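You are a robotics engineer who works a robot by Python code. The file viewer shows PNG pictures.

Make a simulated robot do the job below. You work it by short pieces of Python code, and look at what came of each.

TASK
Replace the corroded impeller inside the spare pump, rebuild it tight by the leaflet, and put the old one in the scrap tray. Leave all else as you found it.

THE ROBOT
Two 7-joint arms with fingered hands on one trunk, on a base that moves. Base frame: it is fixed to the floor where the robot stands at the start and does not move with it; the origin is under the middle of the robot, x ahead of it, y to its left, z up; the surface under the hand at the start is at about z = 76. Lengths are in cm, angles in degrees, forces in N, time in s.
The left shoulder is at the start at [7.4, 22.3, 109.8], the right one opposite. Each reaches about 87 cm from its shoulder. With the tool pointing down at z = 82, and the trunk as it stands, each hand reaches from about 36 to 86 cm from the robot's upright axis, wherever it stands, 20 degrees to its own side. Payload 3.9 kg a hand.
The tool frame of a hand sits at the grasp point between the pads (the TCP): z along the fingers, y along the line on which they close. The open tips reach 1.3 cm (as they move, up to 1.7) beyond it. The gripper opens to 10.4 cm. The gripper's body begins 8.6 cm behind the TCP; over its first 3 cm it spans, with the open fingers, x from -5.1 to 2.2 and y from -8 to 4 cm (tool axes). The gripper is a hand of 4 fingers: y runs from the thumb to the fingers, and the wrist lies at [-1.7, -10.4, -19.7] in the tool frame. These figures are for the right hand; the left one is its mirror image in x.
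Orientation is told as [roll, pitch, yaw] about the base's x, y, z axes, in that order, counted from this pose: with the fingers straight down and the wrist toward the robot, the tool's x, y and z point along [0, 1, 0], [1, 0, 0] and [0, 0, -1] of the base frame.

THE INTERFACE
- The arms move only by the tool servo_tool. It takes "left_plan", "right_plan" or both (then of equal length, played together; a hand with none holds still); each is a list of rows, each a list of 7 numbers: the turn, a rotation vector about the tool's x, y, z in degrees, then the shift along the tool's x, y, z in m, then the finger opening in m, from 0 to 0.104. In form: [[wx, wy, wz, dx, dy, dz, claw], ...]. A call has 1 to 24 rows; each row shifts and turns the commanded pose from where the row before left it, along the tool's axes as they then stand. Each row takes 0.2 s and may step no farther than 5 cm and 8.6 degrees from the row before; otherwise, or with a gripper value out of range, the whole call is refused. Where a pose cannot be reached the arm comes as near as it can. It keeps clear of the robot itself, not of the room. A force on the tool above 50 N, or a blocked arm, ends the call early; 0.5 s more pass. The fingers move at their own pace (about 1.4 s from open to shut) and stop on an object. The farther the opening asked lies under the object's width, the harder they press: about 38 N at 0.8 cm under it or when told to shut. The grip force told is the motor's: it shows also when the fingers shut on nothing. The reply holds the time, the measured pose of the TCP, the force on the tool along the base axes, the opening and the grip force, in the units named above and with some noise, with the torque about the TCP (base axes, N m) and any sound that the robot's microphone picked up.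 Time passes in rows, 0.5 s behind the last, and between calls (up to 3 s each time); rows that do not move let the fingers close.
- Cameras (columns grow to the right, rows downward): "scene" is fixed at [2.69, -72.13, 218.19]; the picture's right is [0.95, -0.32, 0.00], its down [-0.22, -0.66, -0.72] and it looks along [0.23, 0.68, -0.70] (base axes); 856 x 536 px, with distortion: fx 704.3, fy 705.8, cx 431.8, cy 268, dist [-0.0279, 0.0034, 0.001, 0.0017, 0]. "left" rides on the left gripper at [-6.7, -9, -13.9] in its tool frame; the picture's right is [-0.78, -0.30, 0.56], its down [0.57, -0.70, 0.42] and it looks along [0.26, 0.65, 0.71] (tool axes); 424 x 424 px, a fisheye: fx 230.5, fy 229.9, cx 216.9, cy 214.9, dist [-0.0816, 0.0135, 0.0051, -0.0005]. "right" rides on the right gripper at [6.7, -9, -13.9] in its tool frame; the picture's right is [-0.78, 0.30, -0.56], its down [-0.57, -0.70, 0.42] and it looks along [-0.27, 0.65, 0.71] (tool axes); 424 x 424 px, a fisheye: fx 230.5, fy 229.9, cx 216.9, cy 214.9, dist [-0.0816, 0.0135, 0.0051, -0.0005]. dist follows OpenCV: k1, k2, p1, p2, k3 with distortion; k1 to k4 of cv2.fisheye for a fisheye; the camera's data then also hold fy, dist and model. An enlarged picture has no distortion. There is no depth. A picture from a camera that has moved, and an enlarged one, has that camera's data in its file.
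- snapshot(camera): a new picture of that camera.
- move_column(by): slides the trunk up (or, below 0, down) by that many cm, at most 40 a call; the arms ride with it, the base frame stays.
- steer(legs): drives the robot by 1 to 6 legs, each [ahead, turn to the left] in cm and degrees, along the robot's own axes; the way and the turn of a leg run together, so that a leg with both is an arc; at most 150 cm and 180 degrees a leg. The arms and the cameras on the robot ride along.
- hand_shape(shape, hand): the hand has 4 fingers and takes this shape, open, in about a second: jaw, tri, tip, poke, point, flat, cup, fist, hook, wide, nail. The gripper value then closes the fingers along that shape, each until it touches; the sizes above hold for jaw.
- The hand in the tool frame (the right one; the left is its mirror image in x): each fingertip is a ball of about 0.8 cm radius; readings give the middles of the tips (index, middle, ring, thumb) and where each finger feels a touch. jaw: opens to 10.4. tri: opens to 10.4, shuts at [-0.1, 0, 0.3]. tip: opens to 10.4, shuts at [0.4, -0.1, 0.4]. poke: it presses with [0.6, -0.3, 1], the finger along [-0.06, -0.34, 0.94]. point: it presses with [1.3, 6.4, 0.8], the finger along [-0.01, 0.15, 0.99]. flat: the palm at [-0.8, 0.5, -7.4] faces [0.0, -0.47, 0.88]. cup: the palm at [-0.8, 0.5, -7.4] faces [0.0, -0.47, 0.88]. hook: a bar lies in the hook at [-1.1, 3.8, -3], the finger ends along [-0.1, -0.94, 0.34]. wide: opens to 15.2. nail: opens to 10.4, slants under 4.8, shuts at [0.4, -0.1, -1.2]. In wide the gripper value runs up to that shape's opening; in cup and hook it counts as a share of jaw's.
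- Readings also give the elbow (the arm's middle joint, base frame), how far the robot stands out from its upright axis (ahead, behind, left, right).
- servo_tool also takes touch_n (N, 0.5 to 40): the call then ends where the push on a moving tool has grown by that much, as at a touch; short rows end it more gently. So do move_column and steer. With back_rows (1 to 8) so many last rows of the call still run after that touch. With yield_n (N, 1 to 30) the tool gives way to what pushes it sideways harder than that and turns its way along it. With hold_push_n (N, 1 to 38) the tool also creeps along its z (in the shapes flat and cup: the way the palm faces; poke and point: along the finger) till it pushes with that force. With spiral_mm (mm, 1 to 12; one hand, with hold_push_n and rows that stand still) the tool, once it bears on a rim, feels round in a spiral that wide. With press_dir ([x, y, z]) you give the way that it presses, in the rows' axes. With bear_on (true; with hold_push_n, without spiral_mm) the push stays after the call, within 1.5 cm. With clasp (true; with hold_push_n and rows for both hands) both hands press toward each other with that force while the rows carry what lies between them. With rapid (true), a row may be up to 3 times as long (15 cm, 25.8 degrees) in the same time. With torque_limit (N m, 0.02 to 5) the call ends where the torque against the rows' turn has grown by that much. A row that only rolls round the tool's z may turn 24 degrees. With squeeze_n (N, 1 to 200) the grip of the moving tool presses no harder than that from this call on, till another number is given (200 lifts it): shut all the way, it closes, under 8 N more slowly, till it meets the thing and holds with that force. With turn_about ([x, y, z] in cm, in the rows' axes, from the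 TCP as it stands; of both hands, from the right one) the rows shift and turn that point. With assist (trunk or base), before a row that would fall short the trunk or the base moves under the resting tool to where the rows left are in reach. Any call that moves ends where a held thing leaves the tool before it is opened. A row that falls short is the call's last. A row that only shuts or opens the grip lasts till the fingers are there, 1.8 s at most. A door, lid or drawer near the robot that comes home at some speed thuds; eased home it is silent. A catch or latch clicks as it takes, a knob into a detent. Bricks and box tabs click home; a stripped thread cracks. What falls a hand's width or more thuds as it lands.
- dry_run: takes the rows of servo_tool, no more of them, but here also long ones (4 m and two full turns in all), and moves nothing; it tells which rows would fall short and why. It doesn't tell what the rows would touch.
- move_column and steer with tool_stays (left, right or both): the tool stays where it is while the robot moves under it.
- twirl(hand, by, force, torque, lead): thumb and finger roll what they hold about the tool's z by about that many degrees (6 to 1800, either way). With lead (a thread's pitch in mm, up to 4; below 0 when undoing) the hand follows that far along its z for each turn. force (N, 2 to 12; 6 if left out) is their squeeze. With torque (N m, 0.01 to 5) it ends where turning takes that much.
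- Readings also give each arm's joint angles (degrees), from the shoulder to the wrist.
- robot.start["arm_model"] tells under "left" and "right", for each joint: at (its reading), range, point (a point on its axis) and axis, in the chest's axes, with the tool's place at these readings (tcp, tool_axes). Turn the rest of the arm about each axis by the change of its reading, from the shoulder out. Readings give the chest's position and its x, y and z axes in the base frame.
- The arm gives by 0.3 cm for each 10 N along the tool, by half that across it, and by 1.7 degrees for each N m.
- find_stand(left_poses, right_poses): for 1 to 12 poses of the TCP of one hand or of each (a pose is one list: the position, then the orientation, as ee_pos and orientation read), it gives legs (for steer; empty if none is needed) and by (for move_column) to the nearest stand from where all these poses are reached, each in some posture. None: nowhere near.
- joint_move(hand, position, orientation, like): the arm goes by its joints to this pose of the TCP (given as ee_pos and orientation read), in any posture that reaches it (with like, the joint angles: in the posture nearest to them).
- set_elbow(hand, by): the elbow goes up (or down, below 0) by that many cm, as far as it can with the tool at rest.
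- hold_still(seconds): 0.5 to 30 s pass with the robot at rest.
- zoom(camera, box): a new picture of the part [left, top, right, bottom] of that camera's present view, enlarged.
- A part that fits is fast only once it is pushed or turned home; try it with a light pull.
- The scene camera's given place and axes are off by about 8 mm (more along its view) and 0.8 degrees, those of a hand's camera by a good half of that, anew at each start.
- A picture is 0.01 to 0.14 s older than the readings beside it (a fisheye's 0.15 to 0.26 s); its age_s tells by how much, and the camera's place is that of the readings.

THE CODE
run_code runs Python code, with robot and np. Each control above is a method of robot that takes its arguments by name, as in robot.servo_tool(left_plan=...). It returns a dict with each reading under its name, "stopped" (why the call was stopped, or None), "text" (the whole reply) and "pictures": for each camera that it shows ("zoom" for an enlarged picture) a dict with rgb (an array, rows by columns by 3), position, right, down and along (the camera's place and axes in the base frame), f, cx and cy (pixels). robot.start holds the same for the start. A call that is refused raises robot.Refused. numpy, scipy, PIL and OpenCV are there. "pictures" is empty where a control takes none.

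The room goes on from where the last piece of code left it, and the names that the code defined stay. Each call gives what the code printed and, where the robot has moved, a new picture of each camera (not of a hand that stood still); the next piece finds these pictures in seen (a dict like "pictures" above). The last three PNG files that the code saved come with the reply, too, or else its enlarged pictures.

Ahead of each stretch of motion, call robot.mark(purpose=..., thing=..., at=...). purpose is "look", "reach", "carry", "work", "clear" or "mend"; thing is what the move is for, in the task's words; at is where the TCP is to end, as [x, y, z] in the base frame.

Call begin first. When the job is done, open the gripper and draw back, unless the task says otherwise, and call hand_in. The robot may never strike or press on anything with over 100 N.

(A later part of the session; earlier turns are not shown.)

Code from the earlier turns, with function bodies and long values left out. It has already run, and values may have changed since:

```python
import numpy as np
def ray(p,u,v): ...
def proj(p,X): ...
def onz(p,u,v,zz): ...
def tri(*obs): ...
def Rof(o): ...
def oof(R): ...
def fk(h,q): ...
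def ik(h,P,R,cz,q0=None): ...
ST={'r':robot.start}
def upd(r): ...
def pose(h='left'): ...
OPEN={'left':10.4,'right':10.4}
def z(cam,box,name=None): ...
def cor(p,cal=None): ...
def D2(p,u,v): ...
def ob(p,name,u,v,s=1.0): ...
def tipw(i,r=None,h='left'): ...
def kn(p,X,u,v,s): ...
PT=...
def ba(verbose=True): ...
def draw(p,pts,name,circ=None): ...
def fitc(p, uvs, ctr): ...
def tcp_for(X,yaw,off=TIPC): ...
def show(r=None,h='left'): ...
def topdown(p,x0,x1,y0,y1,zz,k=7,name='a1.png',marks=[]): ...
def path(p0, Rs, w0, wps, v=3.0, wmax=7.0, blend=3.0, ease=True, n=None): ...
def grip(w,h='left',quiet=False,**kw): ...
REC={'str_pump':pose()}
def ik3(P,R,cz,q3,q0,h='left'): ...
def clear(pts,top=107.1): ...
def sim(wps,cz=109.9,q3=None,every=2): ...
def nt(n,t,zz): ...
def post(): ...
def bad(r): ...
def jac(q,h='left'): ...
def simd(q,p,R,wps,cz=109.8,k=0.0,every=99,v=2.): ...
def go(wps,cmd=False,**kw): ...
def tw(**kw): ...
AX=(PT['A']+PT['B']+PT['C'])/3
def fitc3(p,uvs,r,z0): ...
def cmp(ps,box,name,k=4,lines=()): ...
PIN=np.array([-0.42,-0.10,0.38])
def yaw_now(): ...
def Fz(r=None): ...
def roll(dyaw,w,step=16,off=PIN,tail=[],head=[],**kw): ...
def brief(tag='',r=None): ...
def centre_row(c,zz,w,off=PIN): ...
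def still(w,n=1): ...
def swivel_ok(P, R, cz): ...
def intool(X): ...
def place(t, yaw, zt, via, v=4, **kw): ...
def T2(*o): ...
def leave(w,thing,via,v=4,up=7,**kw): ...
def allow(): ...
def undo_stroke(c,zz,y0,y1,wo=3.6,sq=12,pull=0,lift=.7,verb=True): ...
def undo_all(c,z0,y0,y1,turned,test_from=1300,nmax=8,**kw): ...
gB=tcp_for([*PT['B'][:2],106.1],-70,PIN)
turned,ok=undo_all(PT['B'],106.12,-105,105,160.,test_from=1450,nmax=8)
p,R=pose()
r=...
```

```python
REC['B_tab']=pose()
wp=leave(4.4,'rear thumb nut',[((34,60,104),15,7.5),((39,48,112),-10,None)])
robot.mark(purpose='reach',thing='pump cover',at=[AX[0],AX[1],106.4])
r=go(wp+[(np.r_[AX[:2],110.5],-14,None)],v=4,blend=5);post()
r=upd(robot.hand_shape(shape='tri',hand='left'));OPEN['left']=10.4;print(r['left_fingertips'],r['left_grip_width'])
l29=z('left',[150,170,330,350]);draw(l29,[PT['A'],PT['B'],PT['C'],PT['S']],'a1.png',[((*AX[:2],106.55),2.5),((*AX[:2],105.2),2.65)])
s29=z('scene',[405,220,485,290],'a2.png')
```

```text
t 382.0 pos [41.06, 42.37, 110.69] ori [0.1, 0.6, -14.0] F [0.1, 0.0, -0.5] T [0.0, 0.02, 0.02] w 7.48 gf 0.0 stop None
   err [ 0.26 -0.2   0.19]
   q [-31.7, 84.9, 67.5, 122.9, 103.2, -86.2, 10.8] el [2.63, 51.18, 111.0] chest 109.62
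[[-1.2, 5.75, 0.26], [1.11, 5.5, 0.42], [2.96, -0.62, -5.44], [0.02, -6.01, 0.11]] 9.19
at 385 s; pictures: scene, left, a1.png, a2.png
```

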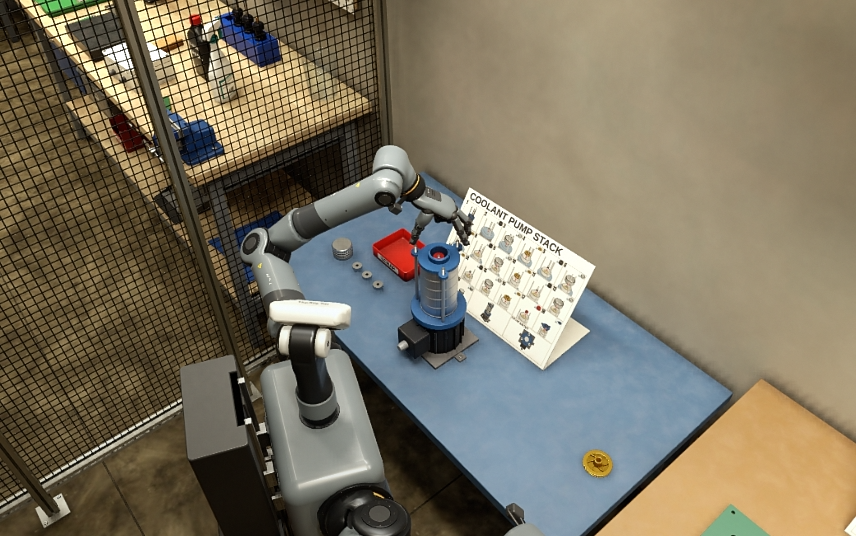

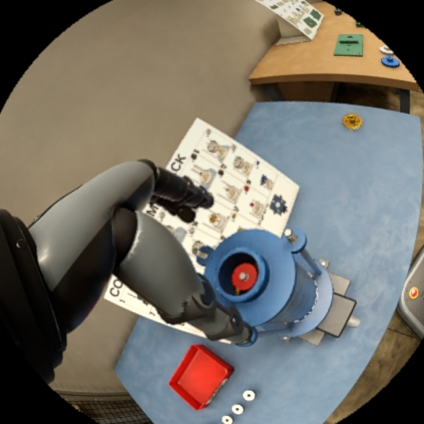

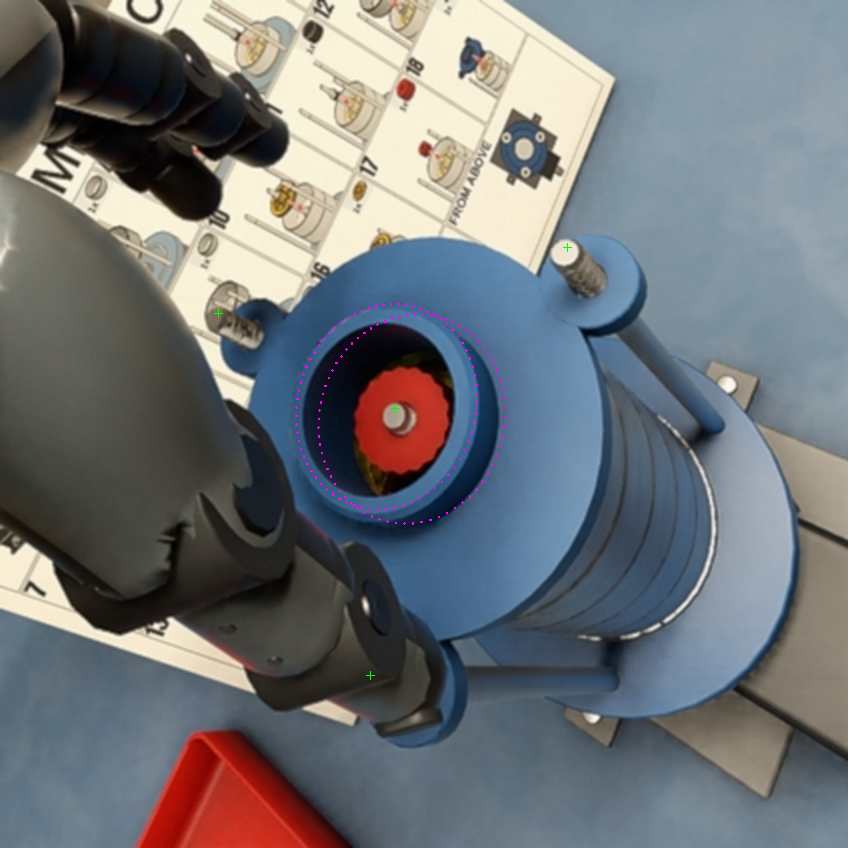

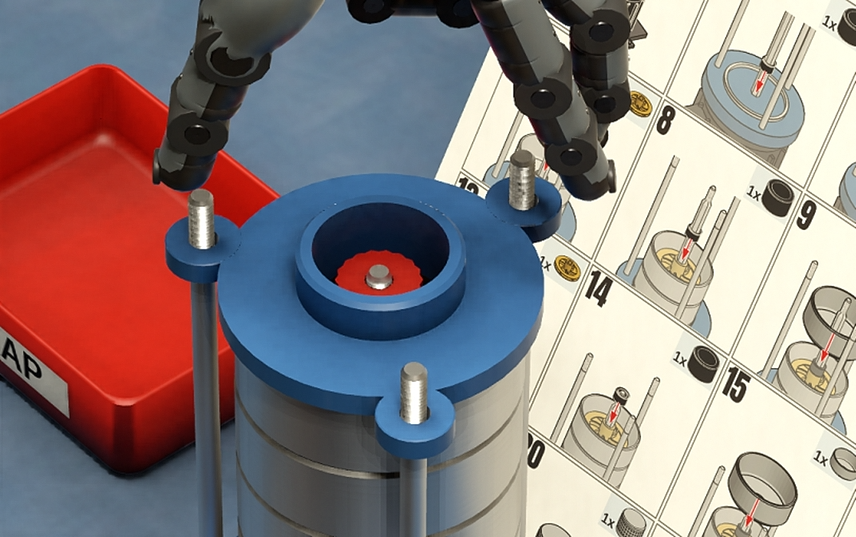

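```python
TRI=np.array([0.0,-0.05,0.36])
g=tcp_for([*AX[:2],106.08],-14,TRI)
robot.mark(purpose='reach',thing='pump cover',at=g.tolist())
r=go([(g+[0,0,2.0],-14,7.0),(g,-14,None)],v=.7,blend=1,ease=False,touch_n=4,quiet=True);brief('down');print(r['left_fingertips'],r.get('left_touch'))
if not bad(r):
    r=upd(robot.servo_tool(left_plan=still(0,4),squeeze_n=20));OPEN['left']=0;brief('grip');print(r['left_fingertips'],r.get('left_touch'))
l30=z('left',[150,170,330,350],'a1.png');s30=z('scene',[405,220,485,290],'a2.png')
```

```text
t 387.9 pos [40.86, 42.48, 106.44] ori [-0.1, -0.2, -13.8] F [1.8, 0.3, 1.8] T [0.02, -0.08, 0.03] w 7.03 gf 0.0 stop stopped in row 7 (left hand): the force on the tool changed by as much as was asked; the commanded pose now lies on the row's line, as far along as the tool got
   > left_touch: [-, [1.12, 4.24, 1.23], -, -]
   > stopped in row 7 (left hand): the force on the tool changed by as much as was asked; the commanded pose now lies on the row's line, as far along as the tool got
down t 387.9 [40.86, 42.48, 106.44] [-0.1, -0.2, -13.8] F [1.8 0.3 1.8] T [0.02, -0.08, 0.03] w 7.03 0.0  stopped in row 7 (left hand): the force on the tool changed by as much as was asked; the commanded pose now lies on the row's line, as far along as the tool got 
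[[-1.1, 4.37, 0.38], [1.12, 4.35, 0.45], [2.96, -0.62, -5.44], [0.01, -4.41, 0.34]] [None, [1.12, 4.24, 1.23], None, None]
at 388 s; pictures: scene, left, a1.png, a2.png
```

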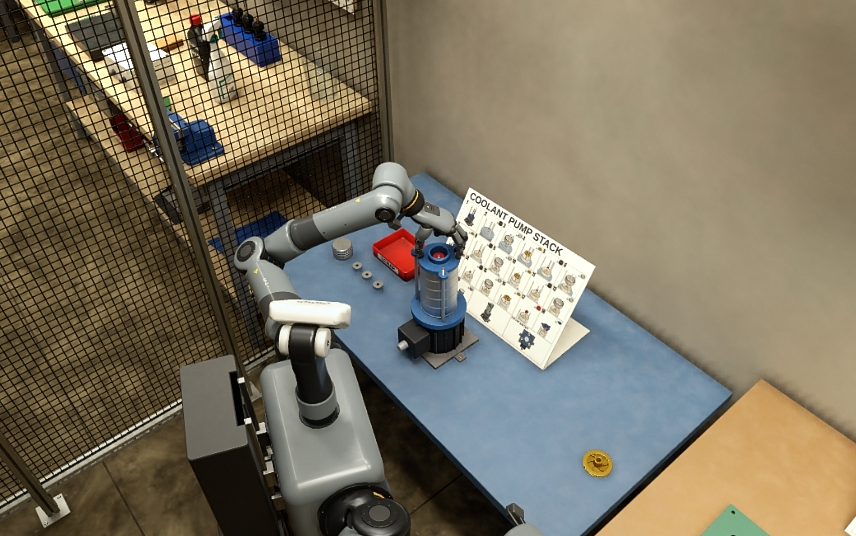

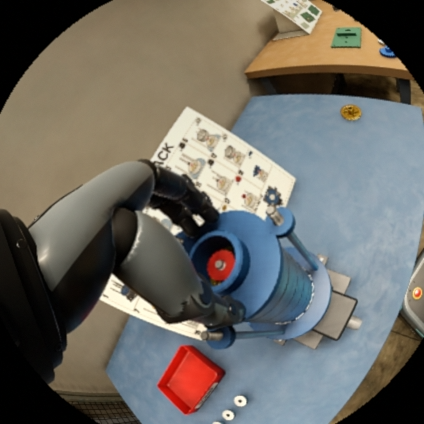

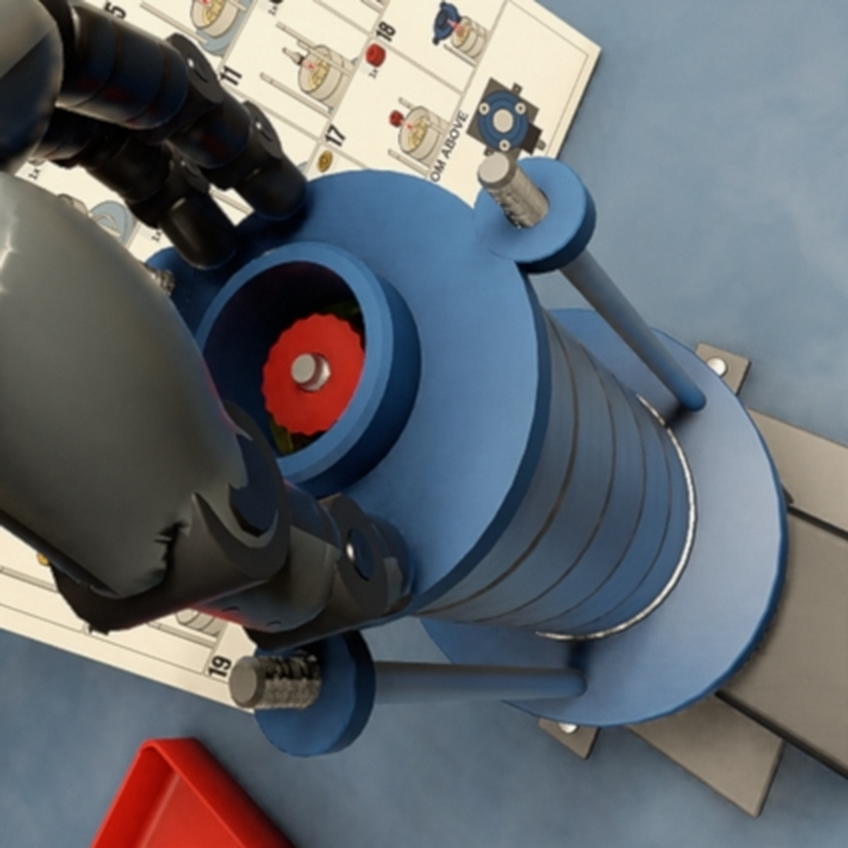

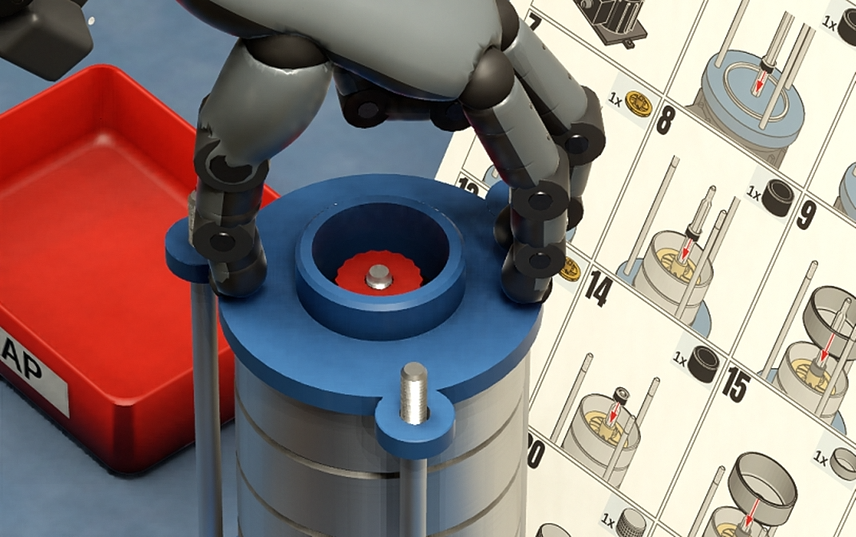

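```python
ob(l30,'C',494,167);ob(l30,'A',245,682);ob(l30,'S',305,370);ob(l29,'C',565,253);ob(l29,'S',395,415);ob(s29,'B',522,158);ob(s29,'A',200,197);ob(s29,'C',413,371);ob(s29,'S',378,271)
robot.mark(purpose='carry',thing='pump cover',at=nt(43,68,78.5).tolist())
r=upd(robot.servo_tool(left_plan=[[0,0,0,0,0,-.0008,0]]+still(0,5),squeeze_n=20));OPEN['left']=0;brief('grip');print(r['left_fingertips'],r.get('left_touch'))
REC['cov_pump']=pose();lcov=z('left',[150,170,330,350])
p,R=pose()
r=go([(p+[0,0,3.6],R,None)],v=.45,ease=False,touch_n=10,still=2,quiet=True);brief('lift');print(r['left_fingertips'],r.get('left_touch'))
l31=z('left',[150,170,330,350],'a1.png');s31=z('scene',[405,220,485,290],'a2.png')
```

```text
grip t 390.0 [40.83, 42.5, 106.42] [-0.2, 0.0, -13.9] F [-0.12 -0.18  0.53] T [-0.02, 0.01, -0.03] w 4.19 19.7   
[[-0.9, 2.75, 0.46], [1.02, 2.81, 0.27], [3.04, -0.67, -5.95], [-0.01, -3.12, 0.37]] [[-0.95, 2.38, 0.43], [0.91, 2.3, 0.29], None, [-0.11, -2.75, 0.27]]
lift t 392.2 [40.81, 42.54, 110.1] [-0.2, 0.0, -13.9] F [ 0.15  0.08 -4.72] T [0.0, 0.01, 0.03] w 4.04 20.1   
[[-0.9, 2.75, 0.46], [1.09, 2.79, 0.41], [2.99, -0.51, -6.43], [-0.01, -3.12, 0.37]] [[-0.9, 2.27, 0.38], [0.97, 2.33, 0.34], None, [-0.05, -2.58, 0.33]]
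at 392 s; pictures: scene, left, a1.png, a2.png
```

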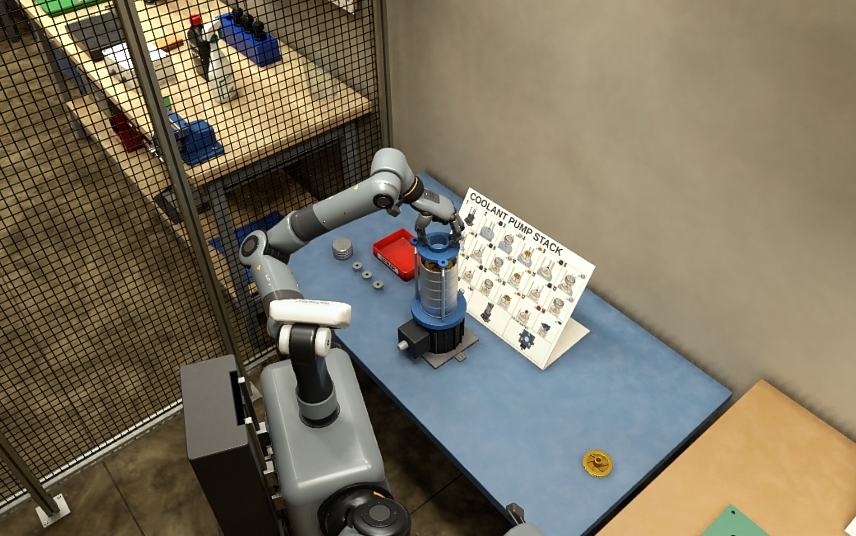

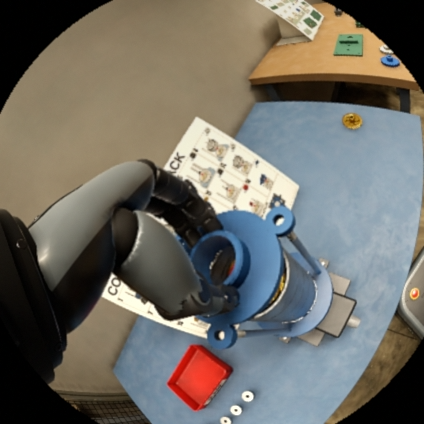

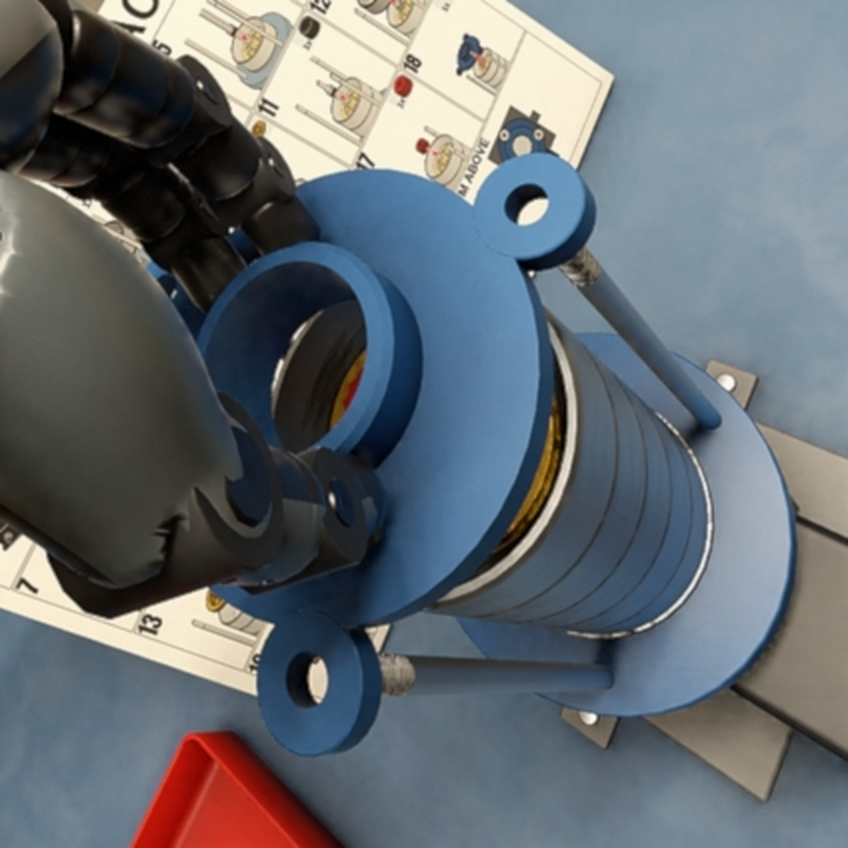

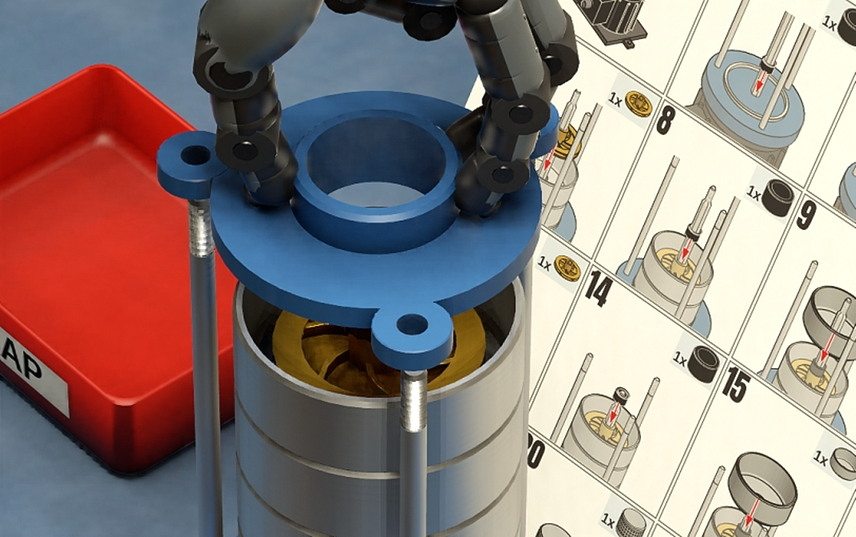

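```python
r=place(nt(42,66,0),45,78.5,[((38,50,111.5),-4,None),((25,67,100),28,None)],v=3.3)
l32=z('left',[150,170,330,350],'a1.png');s32=z('scene',[410,230,470,285],'a2.png')
```

```text
over t 397.2 [14.74, 76.72, 79.53] [0.0, -0.1, 45.0] F [ 0.5  0.6 -4.3] T [-0.01, 0.03, 0.0] w 4.03 20.3   
   q [-41.8, 37.3, 58.6, 98.6, 57.7, -64.3, -2.1] el [-10.9, 40.06, 94.18] chest 109.82
t 399.1 pos [14.69, 76.77, 78.56] ori [-0.1, -0.1, 45.0] F [-0.7, -0.6, -3.8] T [-0.01, 0.0, -0.04] w 3.97 gf 19.9 stop stopped in row 7 (left hand): the force on the tool changed by as much as was asked; the commanded pose now lies on the row's line, as far along as the tool got
   > left_touch: [[-0.87, 2.28, 0.36], [0.85, 2.1, 0.28], -, [-0.1, -2.57, 0.31]]
   > stopped in row 7 (left hand): the force on the tool changed by as much as was asked; the commanded pose now lies on the row's line, as far along as the tool got
at 399 s; pictures: scene, left, a1.png, a2.png
```

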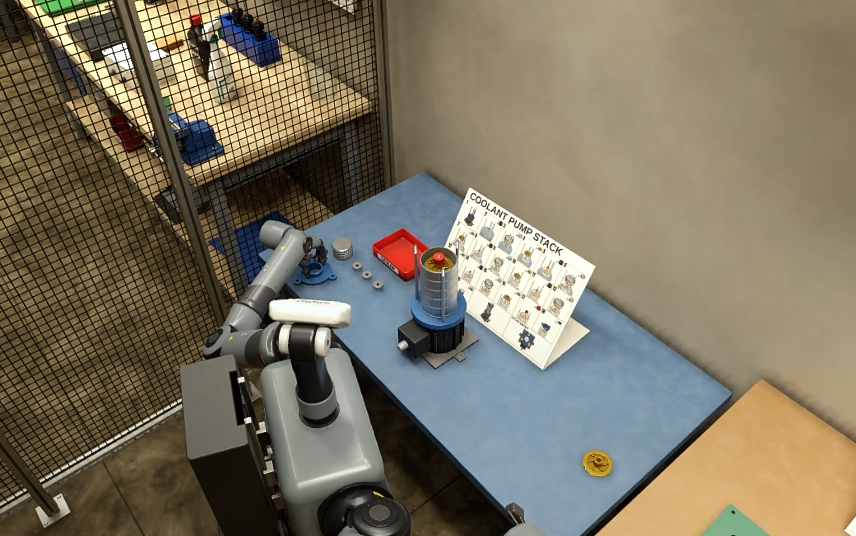

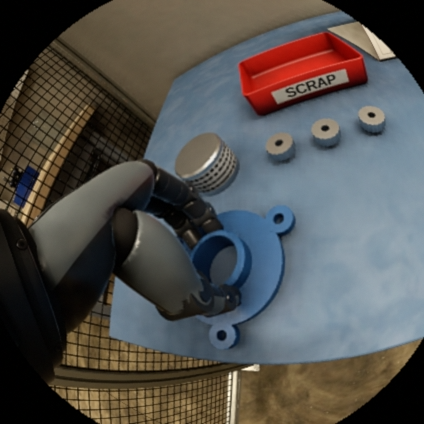

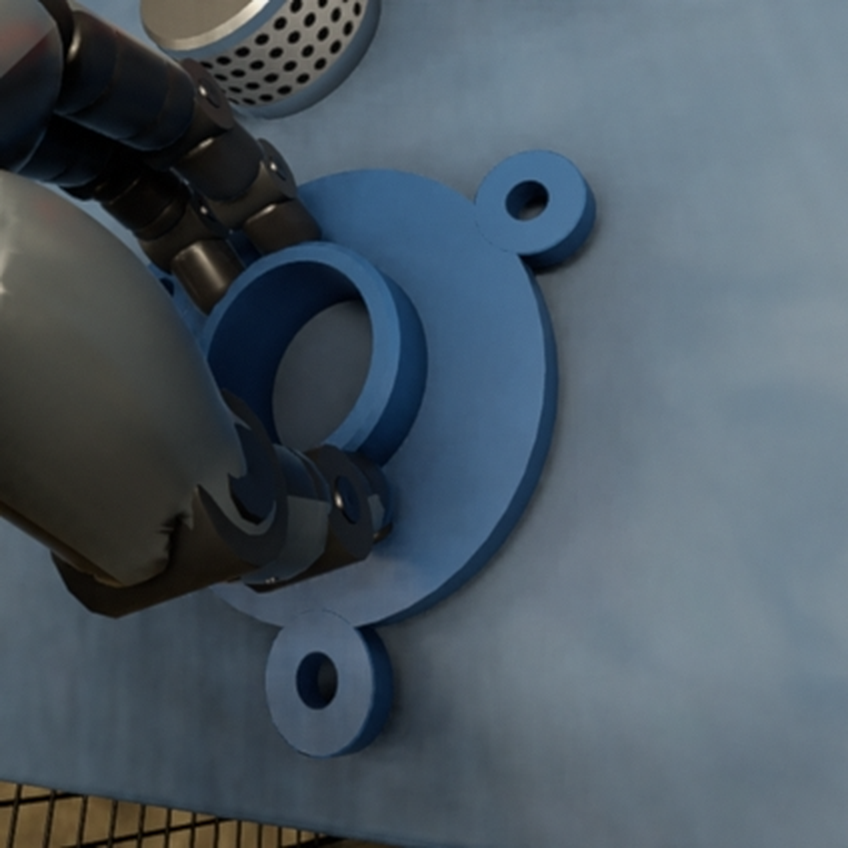

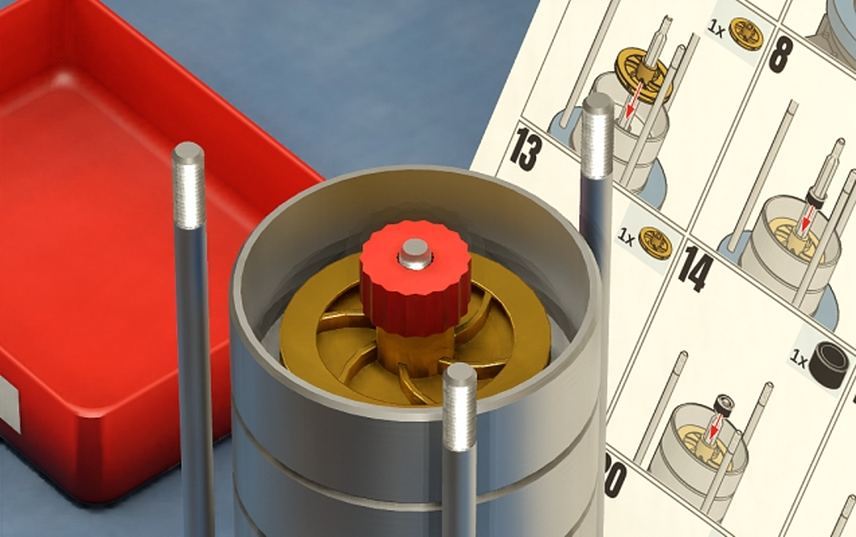

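```python
ba(False);AX=(PT['A']+PT['B']+PT['C'])/3
print('red top',fitc(s32,[(361,257),(415,220),(471,258),(415,295)],AX),'red bottom',fitc(s32,[(415,337),(362,300),(469,302)],AX))
print('chamber top out',fitc(s32,[(229,292),(415,164),(603,290),(400,421)],AX),'in',fitc(s32,[(241,288),(415,170),(590,288),(400,408)],AX))
print('imp ring',fitc(s32,[(280,342),(551,340),(320,272),(500,263)],AX),fitc(s32,[(316,342),(516,340),(345,292),(485,290)],AX))
r=upd(robot.servo_tool(left_plan=[[0,0,0,0,0,.0013,0]]));brief('down');REC['cov_tab']=pose();lcov2=z('left',[150,170,330,350])
wp=leave(7.0,'pump cover',[((27,64,104),10,None),((38,48,113),-25,None)])
robot.mark(purpose='reach',thing='red shaft nut',at=[AX[0],AX[1],105])
r=go(wp+[(np.r_[AX[:2],111],-45,None)],v=4,wmax=8,blend=5);post()
r=upd(robot.hand_shape(shape='tip',hand='left'));OPEN['left']=10.4;print(allow())
l33=z('left',[170,200,310,340]);draw(l33,[PT['A'],PT['B'],PT['C'],PT['S']],'a1.png',[((*AX[:2],105.38),1.35),((*AX[:2],104.2),4.5)])
s33=z('scene',[285,230,365,295],'a2.png')
```

```text
A [ 36.22  46.16 107.04] [0.04 0.05 0.17]
B [ 46.21  44.71 107.04] [0.05 0.05 0.17]
C [ 39.96  36.78 107.05] [0.03 0.03 0.17]
S [ 40.81  42.59 105.7 ] [0.04 0.04 0.18]
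bolt [43.96 34.24 76.99] [0.13 0.14 0.35]
imp [62.91 -4.19 78.22] [0.29 0.23 0.42]
{'scene': array([-0.42, -0.09, -0.48,  0.12, -0.46,  0.06]), 'left': array([-0.05, -0.11, -0.07,  0.02,  0.42, -0.39])} cost 21.84250151134339
axis [ 40.8   42.55 107.04] r 5.82654965799011 angles [np.float64(141.7), np.float64(21.7), np.float64(-98.2)]
red top (array([218.59, 121.13]), np.float64(0.0)) red bottom (array([104.02,   1.29]), np.float64(0.05))
chamber top out (array([104.35,   4.53]), np.float64(0.06)) in (array([104.46,   4.21]), np.float64(0.05))
imp ring (array([102.83,   3.3 ]), np.float64(0.07)) (array([102.7 ,   2.43]), np.float64(0.06))
down t 399.3 [14.7, 76.79, 78.55] [-0.1, -0.1, 45.0] F [-0.2 -0.7 -2. ] T [-0.03, 0.0, 0.0] w 3.97 20.3   
t 405.4 pos [40.81, 42.74, 111.0] ori [0.1, -0.3, -45.1] F [0.1, -1.0, -0.5] T [0.0, -0.01, 0.0] w 7.19 gf 0.0 stop None
   err [0.01 0.19 0.  ]
   q [-29.6, 90.4, 64.6, 108.8, 123.1, -89.6, -23.9] el [4.08, 51.07, 113.12] chest 109.69
[]
at 406 s; pictures: scene, left, a1.png, a2.png
```

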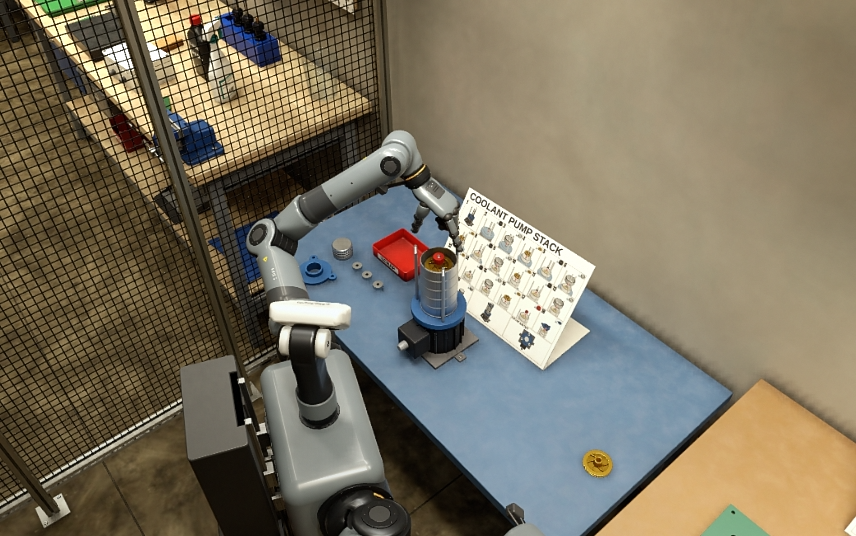

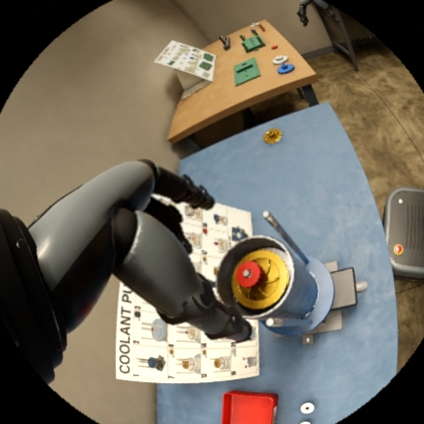

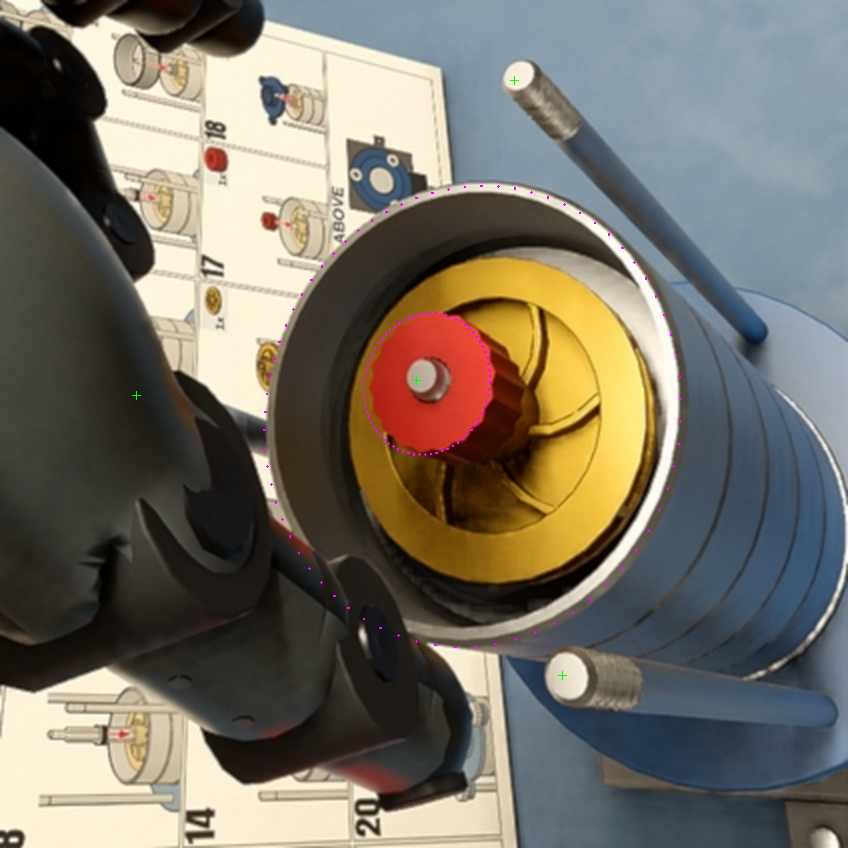

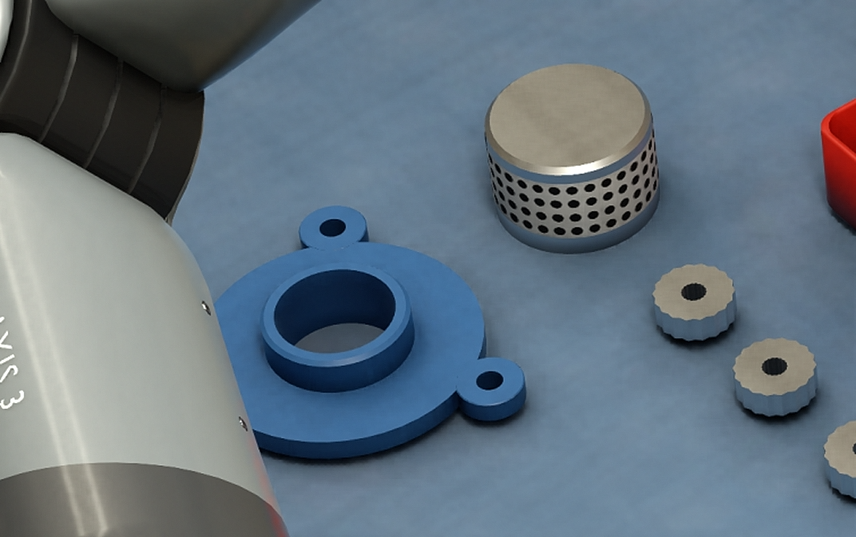

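```python
g=tcp_for([*AX[:2],104.7],-95,PIN)
robot.mark(purpose='reach',thing='red shaft nut',at=g.tolist())
r=go([(tcp_for([*AX[:2],108.3],-95,PIN),-95,3.6)],v=1,wmax=8,quiet=True);brief('over');print(r['left_fingertips'],allow());post()
r=go([(g,-95,None)],v=.8,ease=False,touch_n=4,quiet=True);brief('down')
if not bad(r):
    robot.mark(purpose='work',thing='undo the red shaft nut',at=g.tolist())
    r=upd(robot.servo_tool(left_plan=[centre_row(AX,104.7,3.6)]+still(0,3),squeeze_n=16));brief('grip');print(r.get('left_touch'))
    la=z('left',[170,200,310,340])
    r=roll(20,0,step=5,torque_limit=.5);brief('turn')
    if not bad(r): r=roll(50-yaw_now(),0);brief('turn');post();print(allow())
    l34=z('left',[170,200,310,340],'a1.png');s34=z('scene',[410,230,470,285],'a2.png')
```

```text
over t 409.3 [41.15, 42.32, 108.62] [-0.1, -0.1, -94.9] F [0.8 0.9 0.3] T [0.02, 0.04, 0.02] w 3.54 0.0   
[[-0.92, 2.47, 0.41], [1.09, -0.37, -4.39], [3.02, -0.74, -5.46], [0.03, -2.63, 0.2]] [' [50.0, -170.0]']
   q [-24.8, 110.8, 43.2, 88.4, 149.3, -102.8, -78.0] el [9.96, 49.05, 120.76] chest 109.69
down t 411.1 [41.24, 42.42, 105.2] [-0.2, -0.1, -94.9] F [-0.1 -0.3 -0.1] T [-0.01, 0.02, 0.02] w 3.54 0.0   
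grip t 413.2 [41.2, 42.46, 105.17] [0.3, 0.1, -94.9] F [-0.69  0.07  0.14] T [-0.05, 0.02, 0.02] w 2.17 14.2   
[[-0.63, 1.32, 0.45], None, None, [-0.22, -1.28, 0.31]]
turn t 414.7 [41.11, 42.66, 105.17] [0.2, 0.1, -74.9] F [ 0.  -1.1  0.9] T [-0.01, -0.03, 0.0] w 2.21 11.5   
turn t 417.0 [40.39, 42.83, 105.16] [-0.2, -0.8, 50.0] F [-0.2 -4.3 -0.5] T [-0.02, 0.03, -0.05] w 2.12 15.8   
   q [-47.9, 90.4, 66.7, 138.9, 71.9, -96.7, 83.7] el [2.3, 50.34, 114.21] chest 109.71
[' [240.0, -40.0]']
at 417 s; pictures: scene, left, a1.png, a2.png
```

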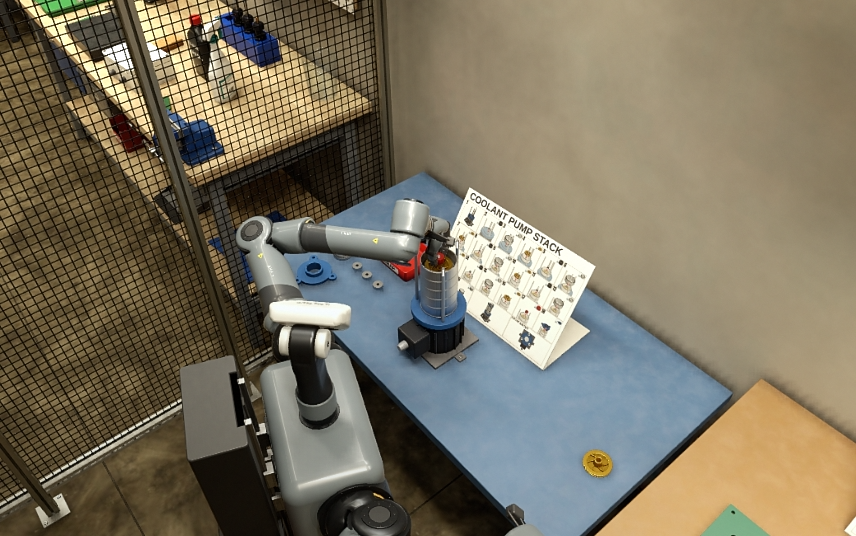

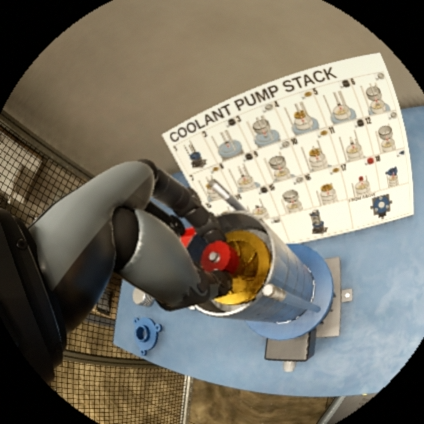

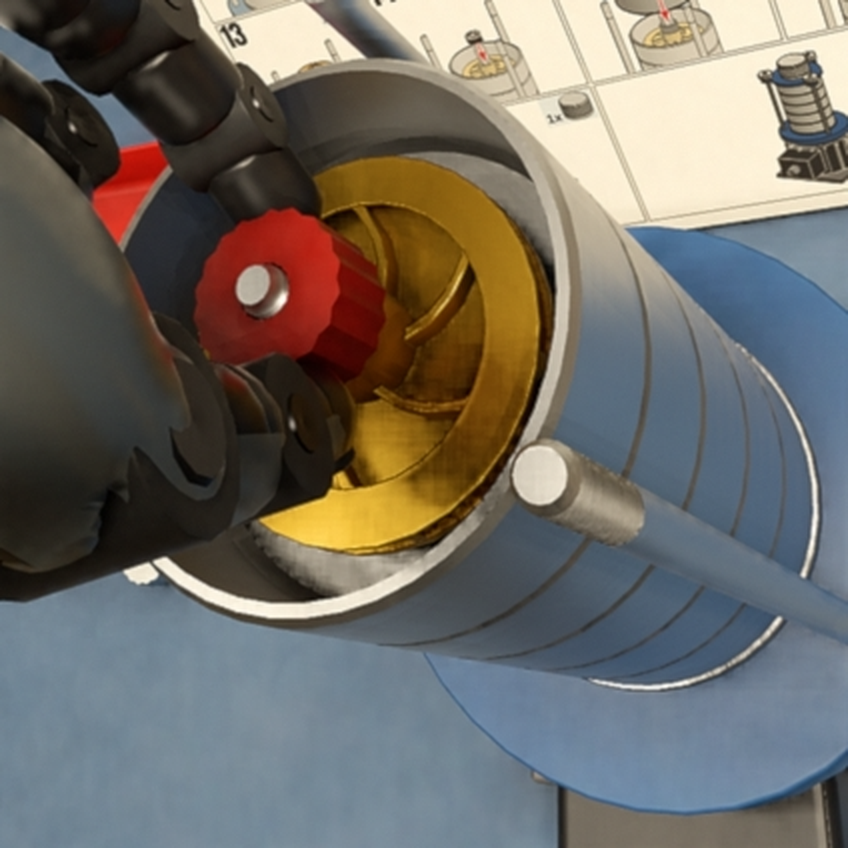

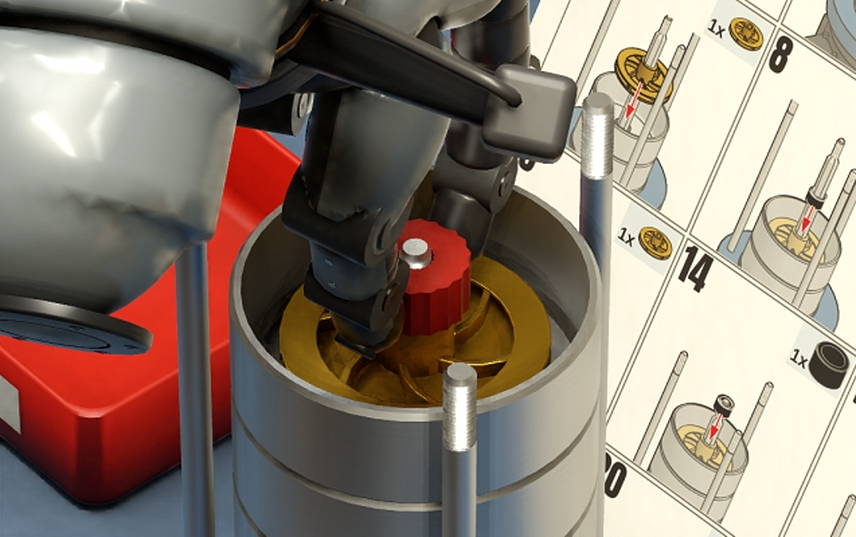

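```python
turned,ok=undo_all(AX,104.7,-128,72,145.,test_from=900,nmax=5,lift=0);print(turned,ok);post()
l35=z('left',[170,200,310,340],'a1.png');s35=z('scene',[410,230,470,285],'a2.png')
```

```text
turn t 426.3 [40.48, 42.69, 105.25] [-0.1, -0.3, 71.8] F [ 0.8 -2.1 -0.2] T [0.04, 0.0, -0.03] w 1.85 11.7   
turn t 435.0 [40.52, 42.85, 105.32] [-0.3, -0.6, 72.0] F [ 2.9  1.1 -1. ] T [0.03, 0.0, 0.0] w 1.9 11.7   
turn t 444.0 [40.5, 42.81, 105.35] [-0.6, -0.7, 72.2] F [-2.8  0.2  1.4] T [0.03, 0.01, -0.03] w 1.67 12.4   
turn t 453.4 [40.41, 42.84, 105.48] [0.1, -0.7, 71.8] F [-2.69 -2.43 -4.33] T [-0.01, 0.02, -0.01] w 2.07 11.5   
turn t 463.5 [40.49, 42.68, 105.48] [-0.2, -0.1, 71.8] F [ 0.81 -4.04 -4.05] T [-0.04, 0.06, -0.01] w 1.98 12.4   
1145.0 False
   q [-41.5, 99.2, 60.2, 135.3, 76.5, -109.2, 107.0] el [6.0, 50.38, 117.15] chest 110.04
at 464 s; pictures: scene, left, a1.png, a2.png
```

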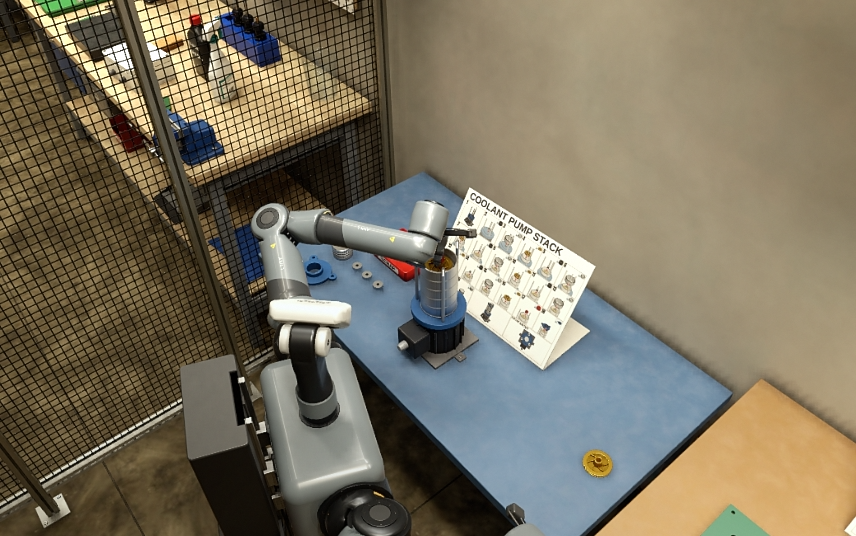

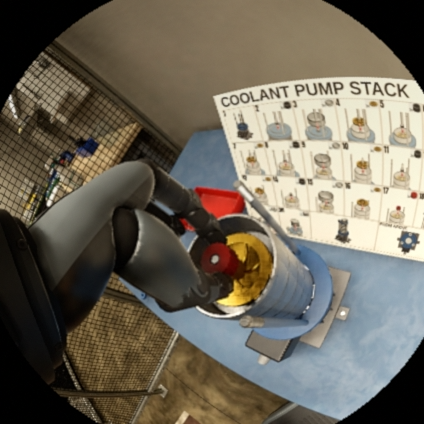

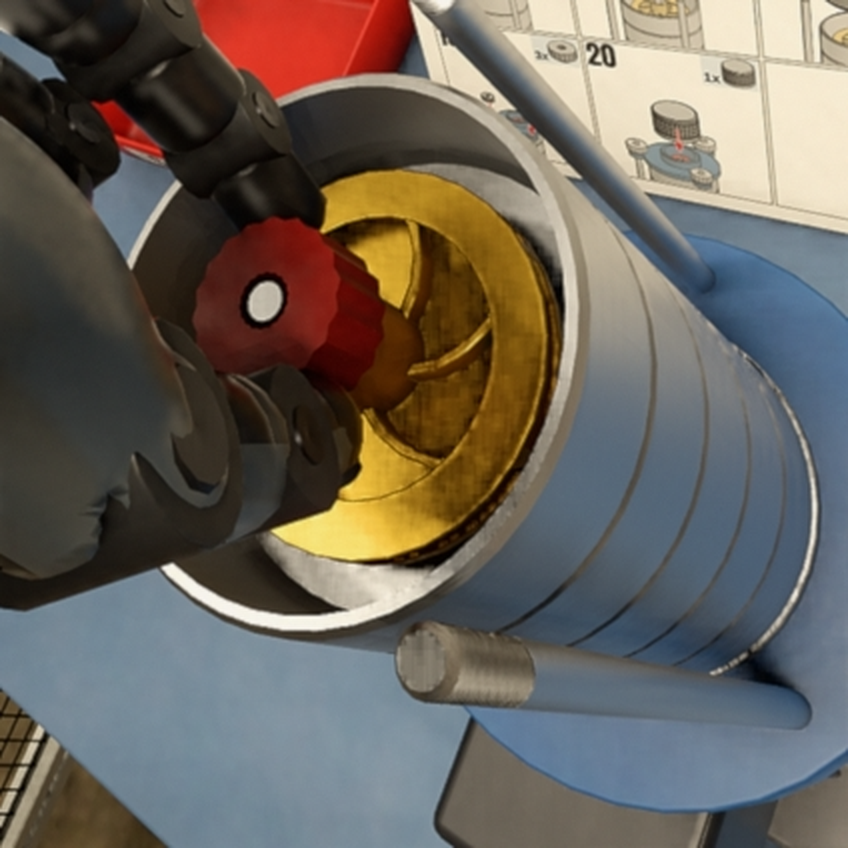

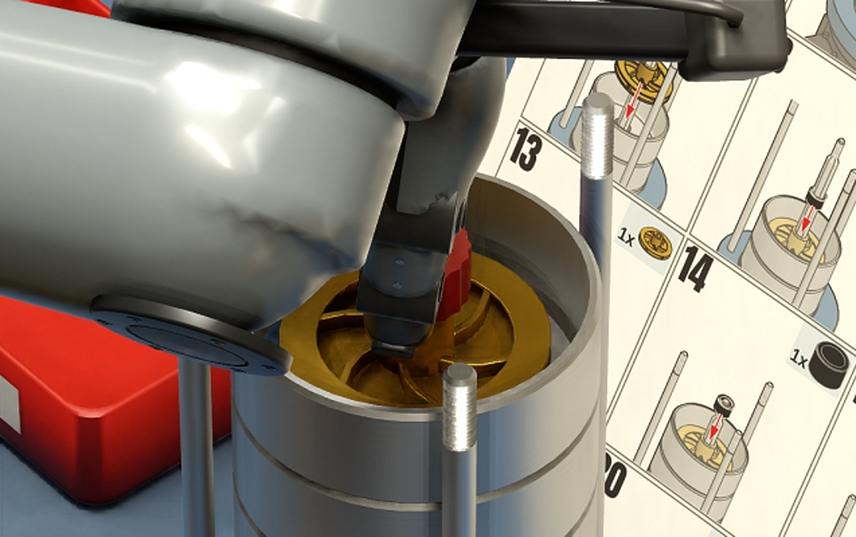

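```python
turned,ok=undo_all(AX,104.65,-128,72,turned,test_from=1300,nmax=5,lift=0);print(turned,ok);post()
l36=z('left',[170,200,310,340],'a1.png')
```

```text
turn t 473.8 [40.54, 42.85, 105.63] [0.2, -0.2, 72.4] F [ 2.03 -1.72 -4.82] T [0.02, -0.01, -0.05] w 1.97 12.3   
turn t 484.8 [40.61, 42.84, 105.94] [0.0, -0.4, 71.7] F [-0.98 -0.12 -0.36] T [0.0, -0.01, 0.0] w 2.07 5.6   
1545.0 True
   q [-38.8, 99.3, 58.8, 134.9, 76.8, -110.4, 106.2] el [6.23, 50.58, 116.94] chest 109.84
at 485 s; pictures: scene, left, a1.png
```

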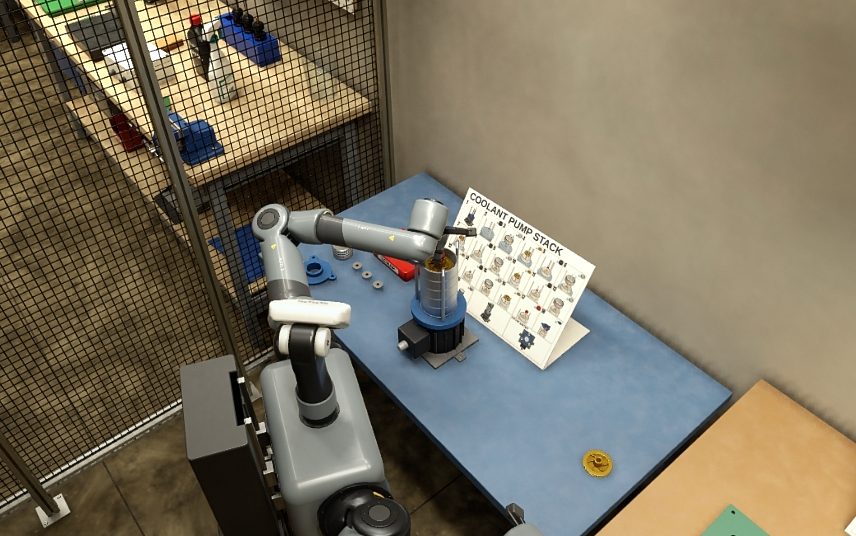

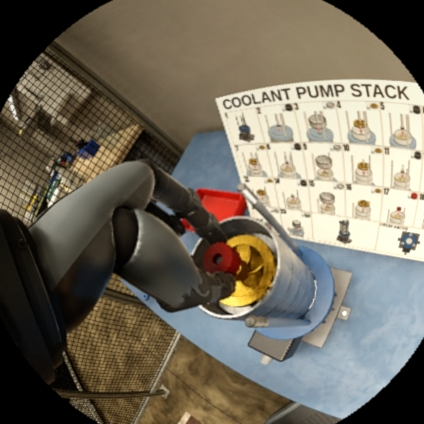

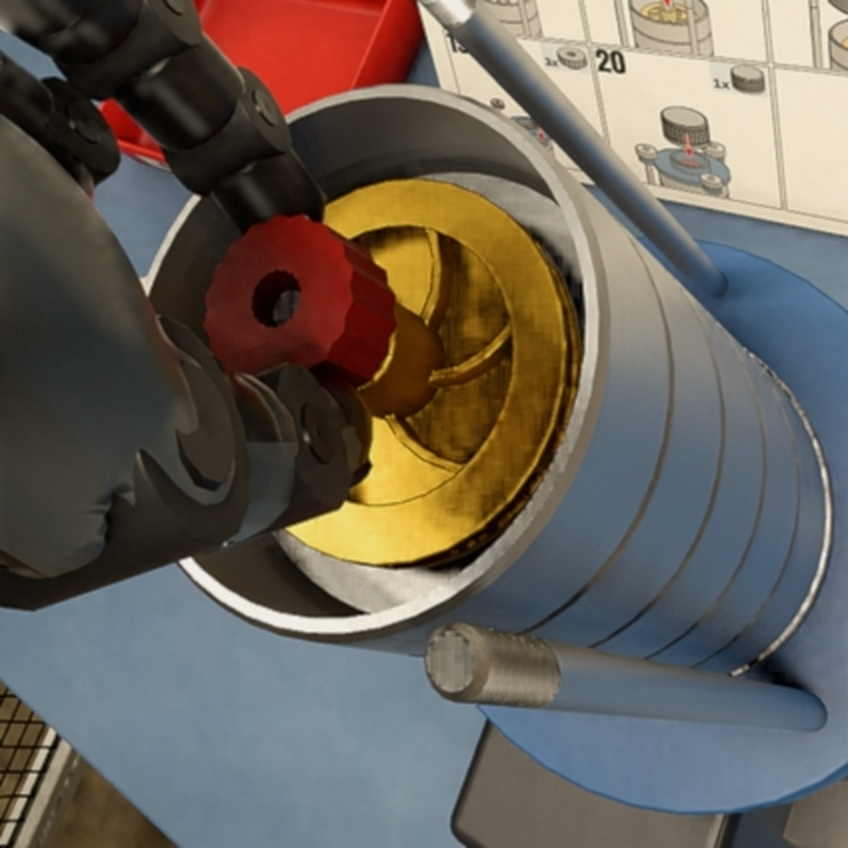

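```python
robot.mark(purpose='carry',thing='red shaft nut',at=nt(52.5,45.3,77.3).tolist())
p,R=pose();REC['R_pump']=(p,R)
r=go([(p+[0,0,1.8],R,None)],v=.45,ease=False,touch_n=5,squeeze_n=12,quiet=True);brief('lift')
if not bad(r) and r['left_grip_width']>1.3:
    r=place(nt(52.5,45.3,0),42,77.4,[(p+[0,0,5.5],62,None),((36,56,109),48,None),((32.5,61,98),42,None)])
    l37=z('left',[180,190,280,320],'a1.png');s37=z('scene',[410,230,470,285],'a2.png')
```

```text
lift t 486.1 [40.48, 42.79, 107.71] [0.0, -0.4, 71.7] F [ 0.3 -0.2  0.1] T [0.0, 0.02, 0.01] w 2.08 5.3   
over t 489.6 [31.97, 61.39, 78.5] [0.2, 0.1, 42.1] F [ 0.6 -0.3  0.7] T [0.03, 0.02, 0.04] w 2.19 5.4   
   q [-45.0, 47.8, 31.5, 121.0, 36.4, -60.4, 41.0] el [-9.87, 43.18, 97.32] chest 109.95
t 491.5 pos [31.9, 61.36, 77.32] ori [0.2, 0.1, 42.1] F [-0.3, -0.4, 1.4] T [-0.02, -0.04, -0.01] w 2.2 gf 5.1 stop stopped in row 7 (left hand): the force on the tool changed by as much as was asked; the commanded pose now lies on the row's line, as far along as the tool got
   > left_touch: [[-0.79, 1.13, 0.5], -, -, [-0.1, -1.4, 0.35]]
   > stopped in row 7 (left hand): the force on the tool changed by as much as was asked; the commanded pose now lies on the row's line, as far along as the tool got
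at 492 s; pictures: scene, left, a1.png, a2.png
```

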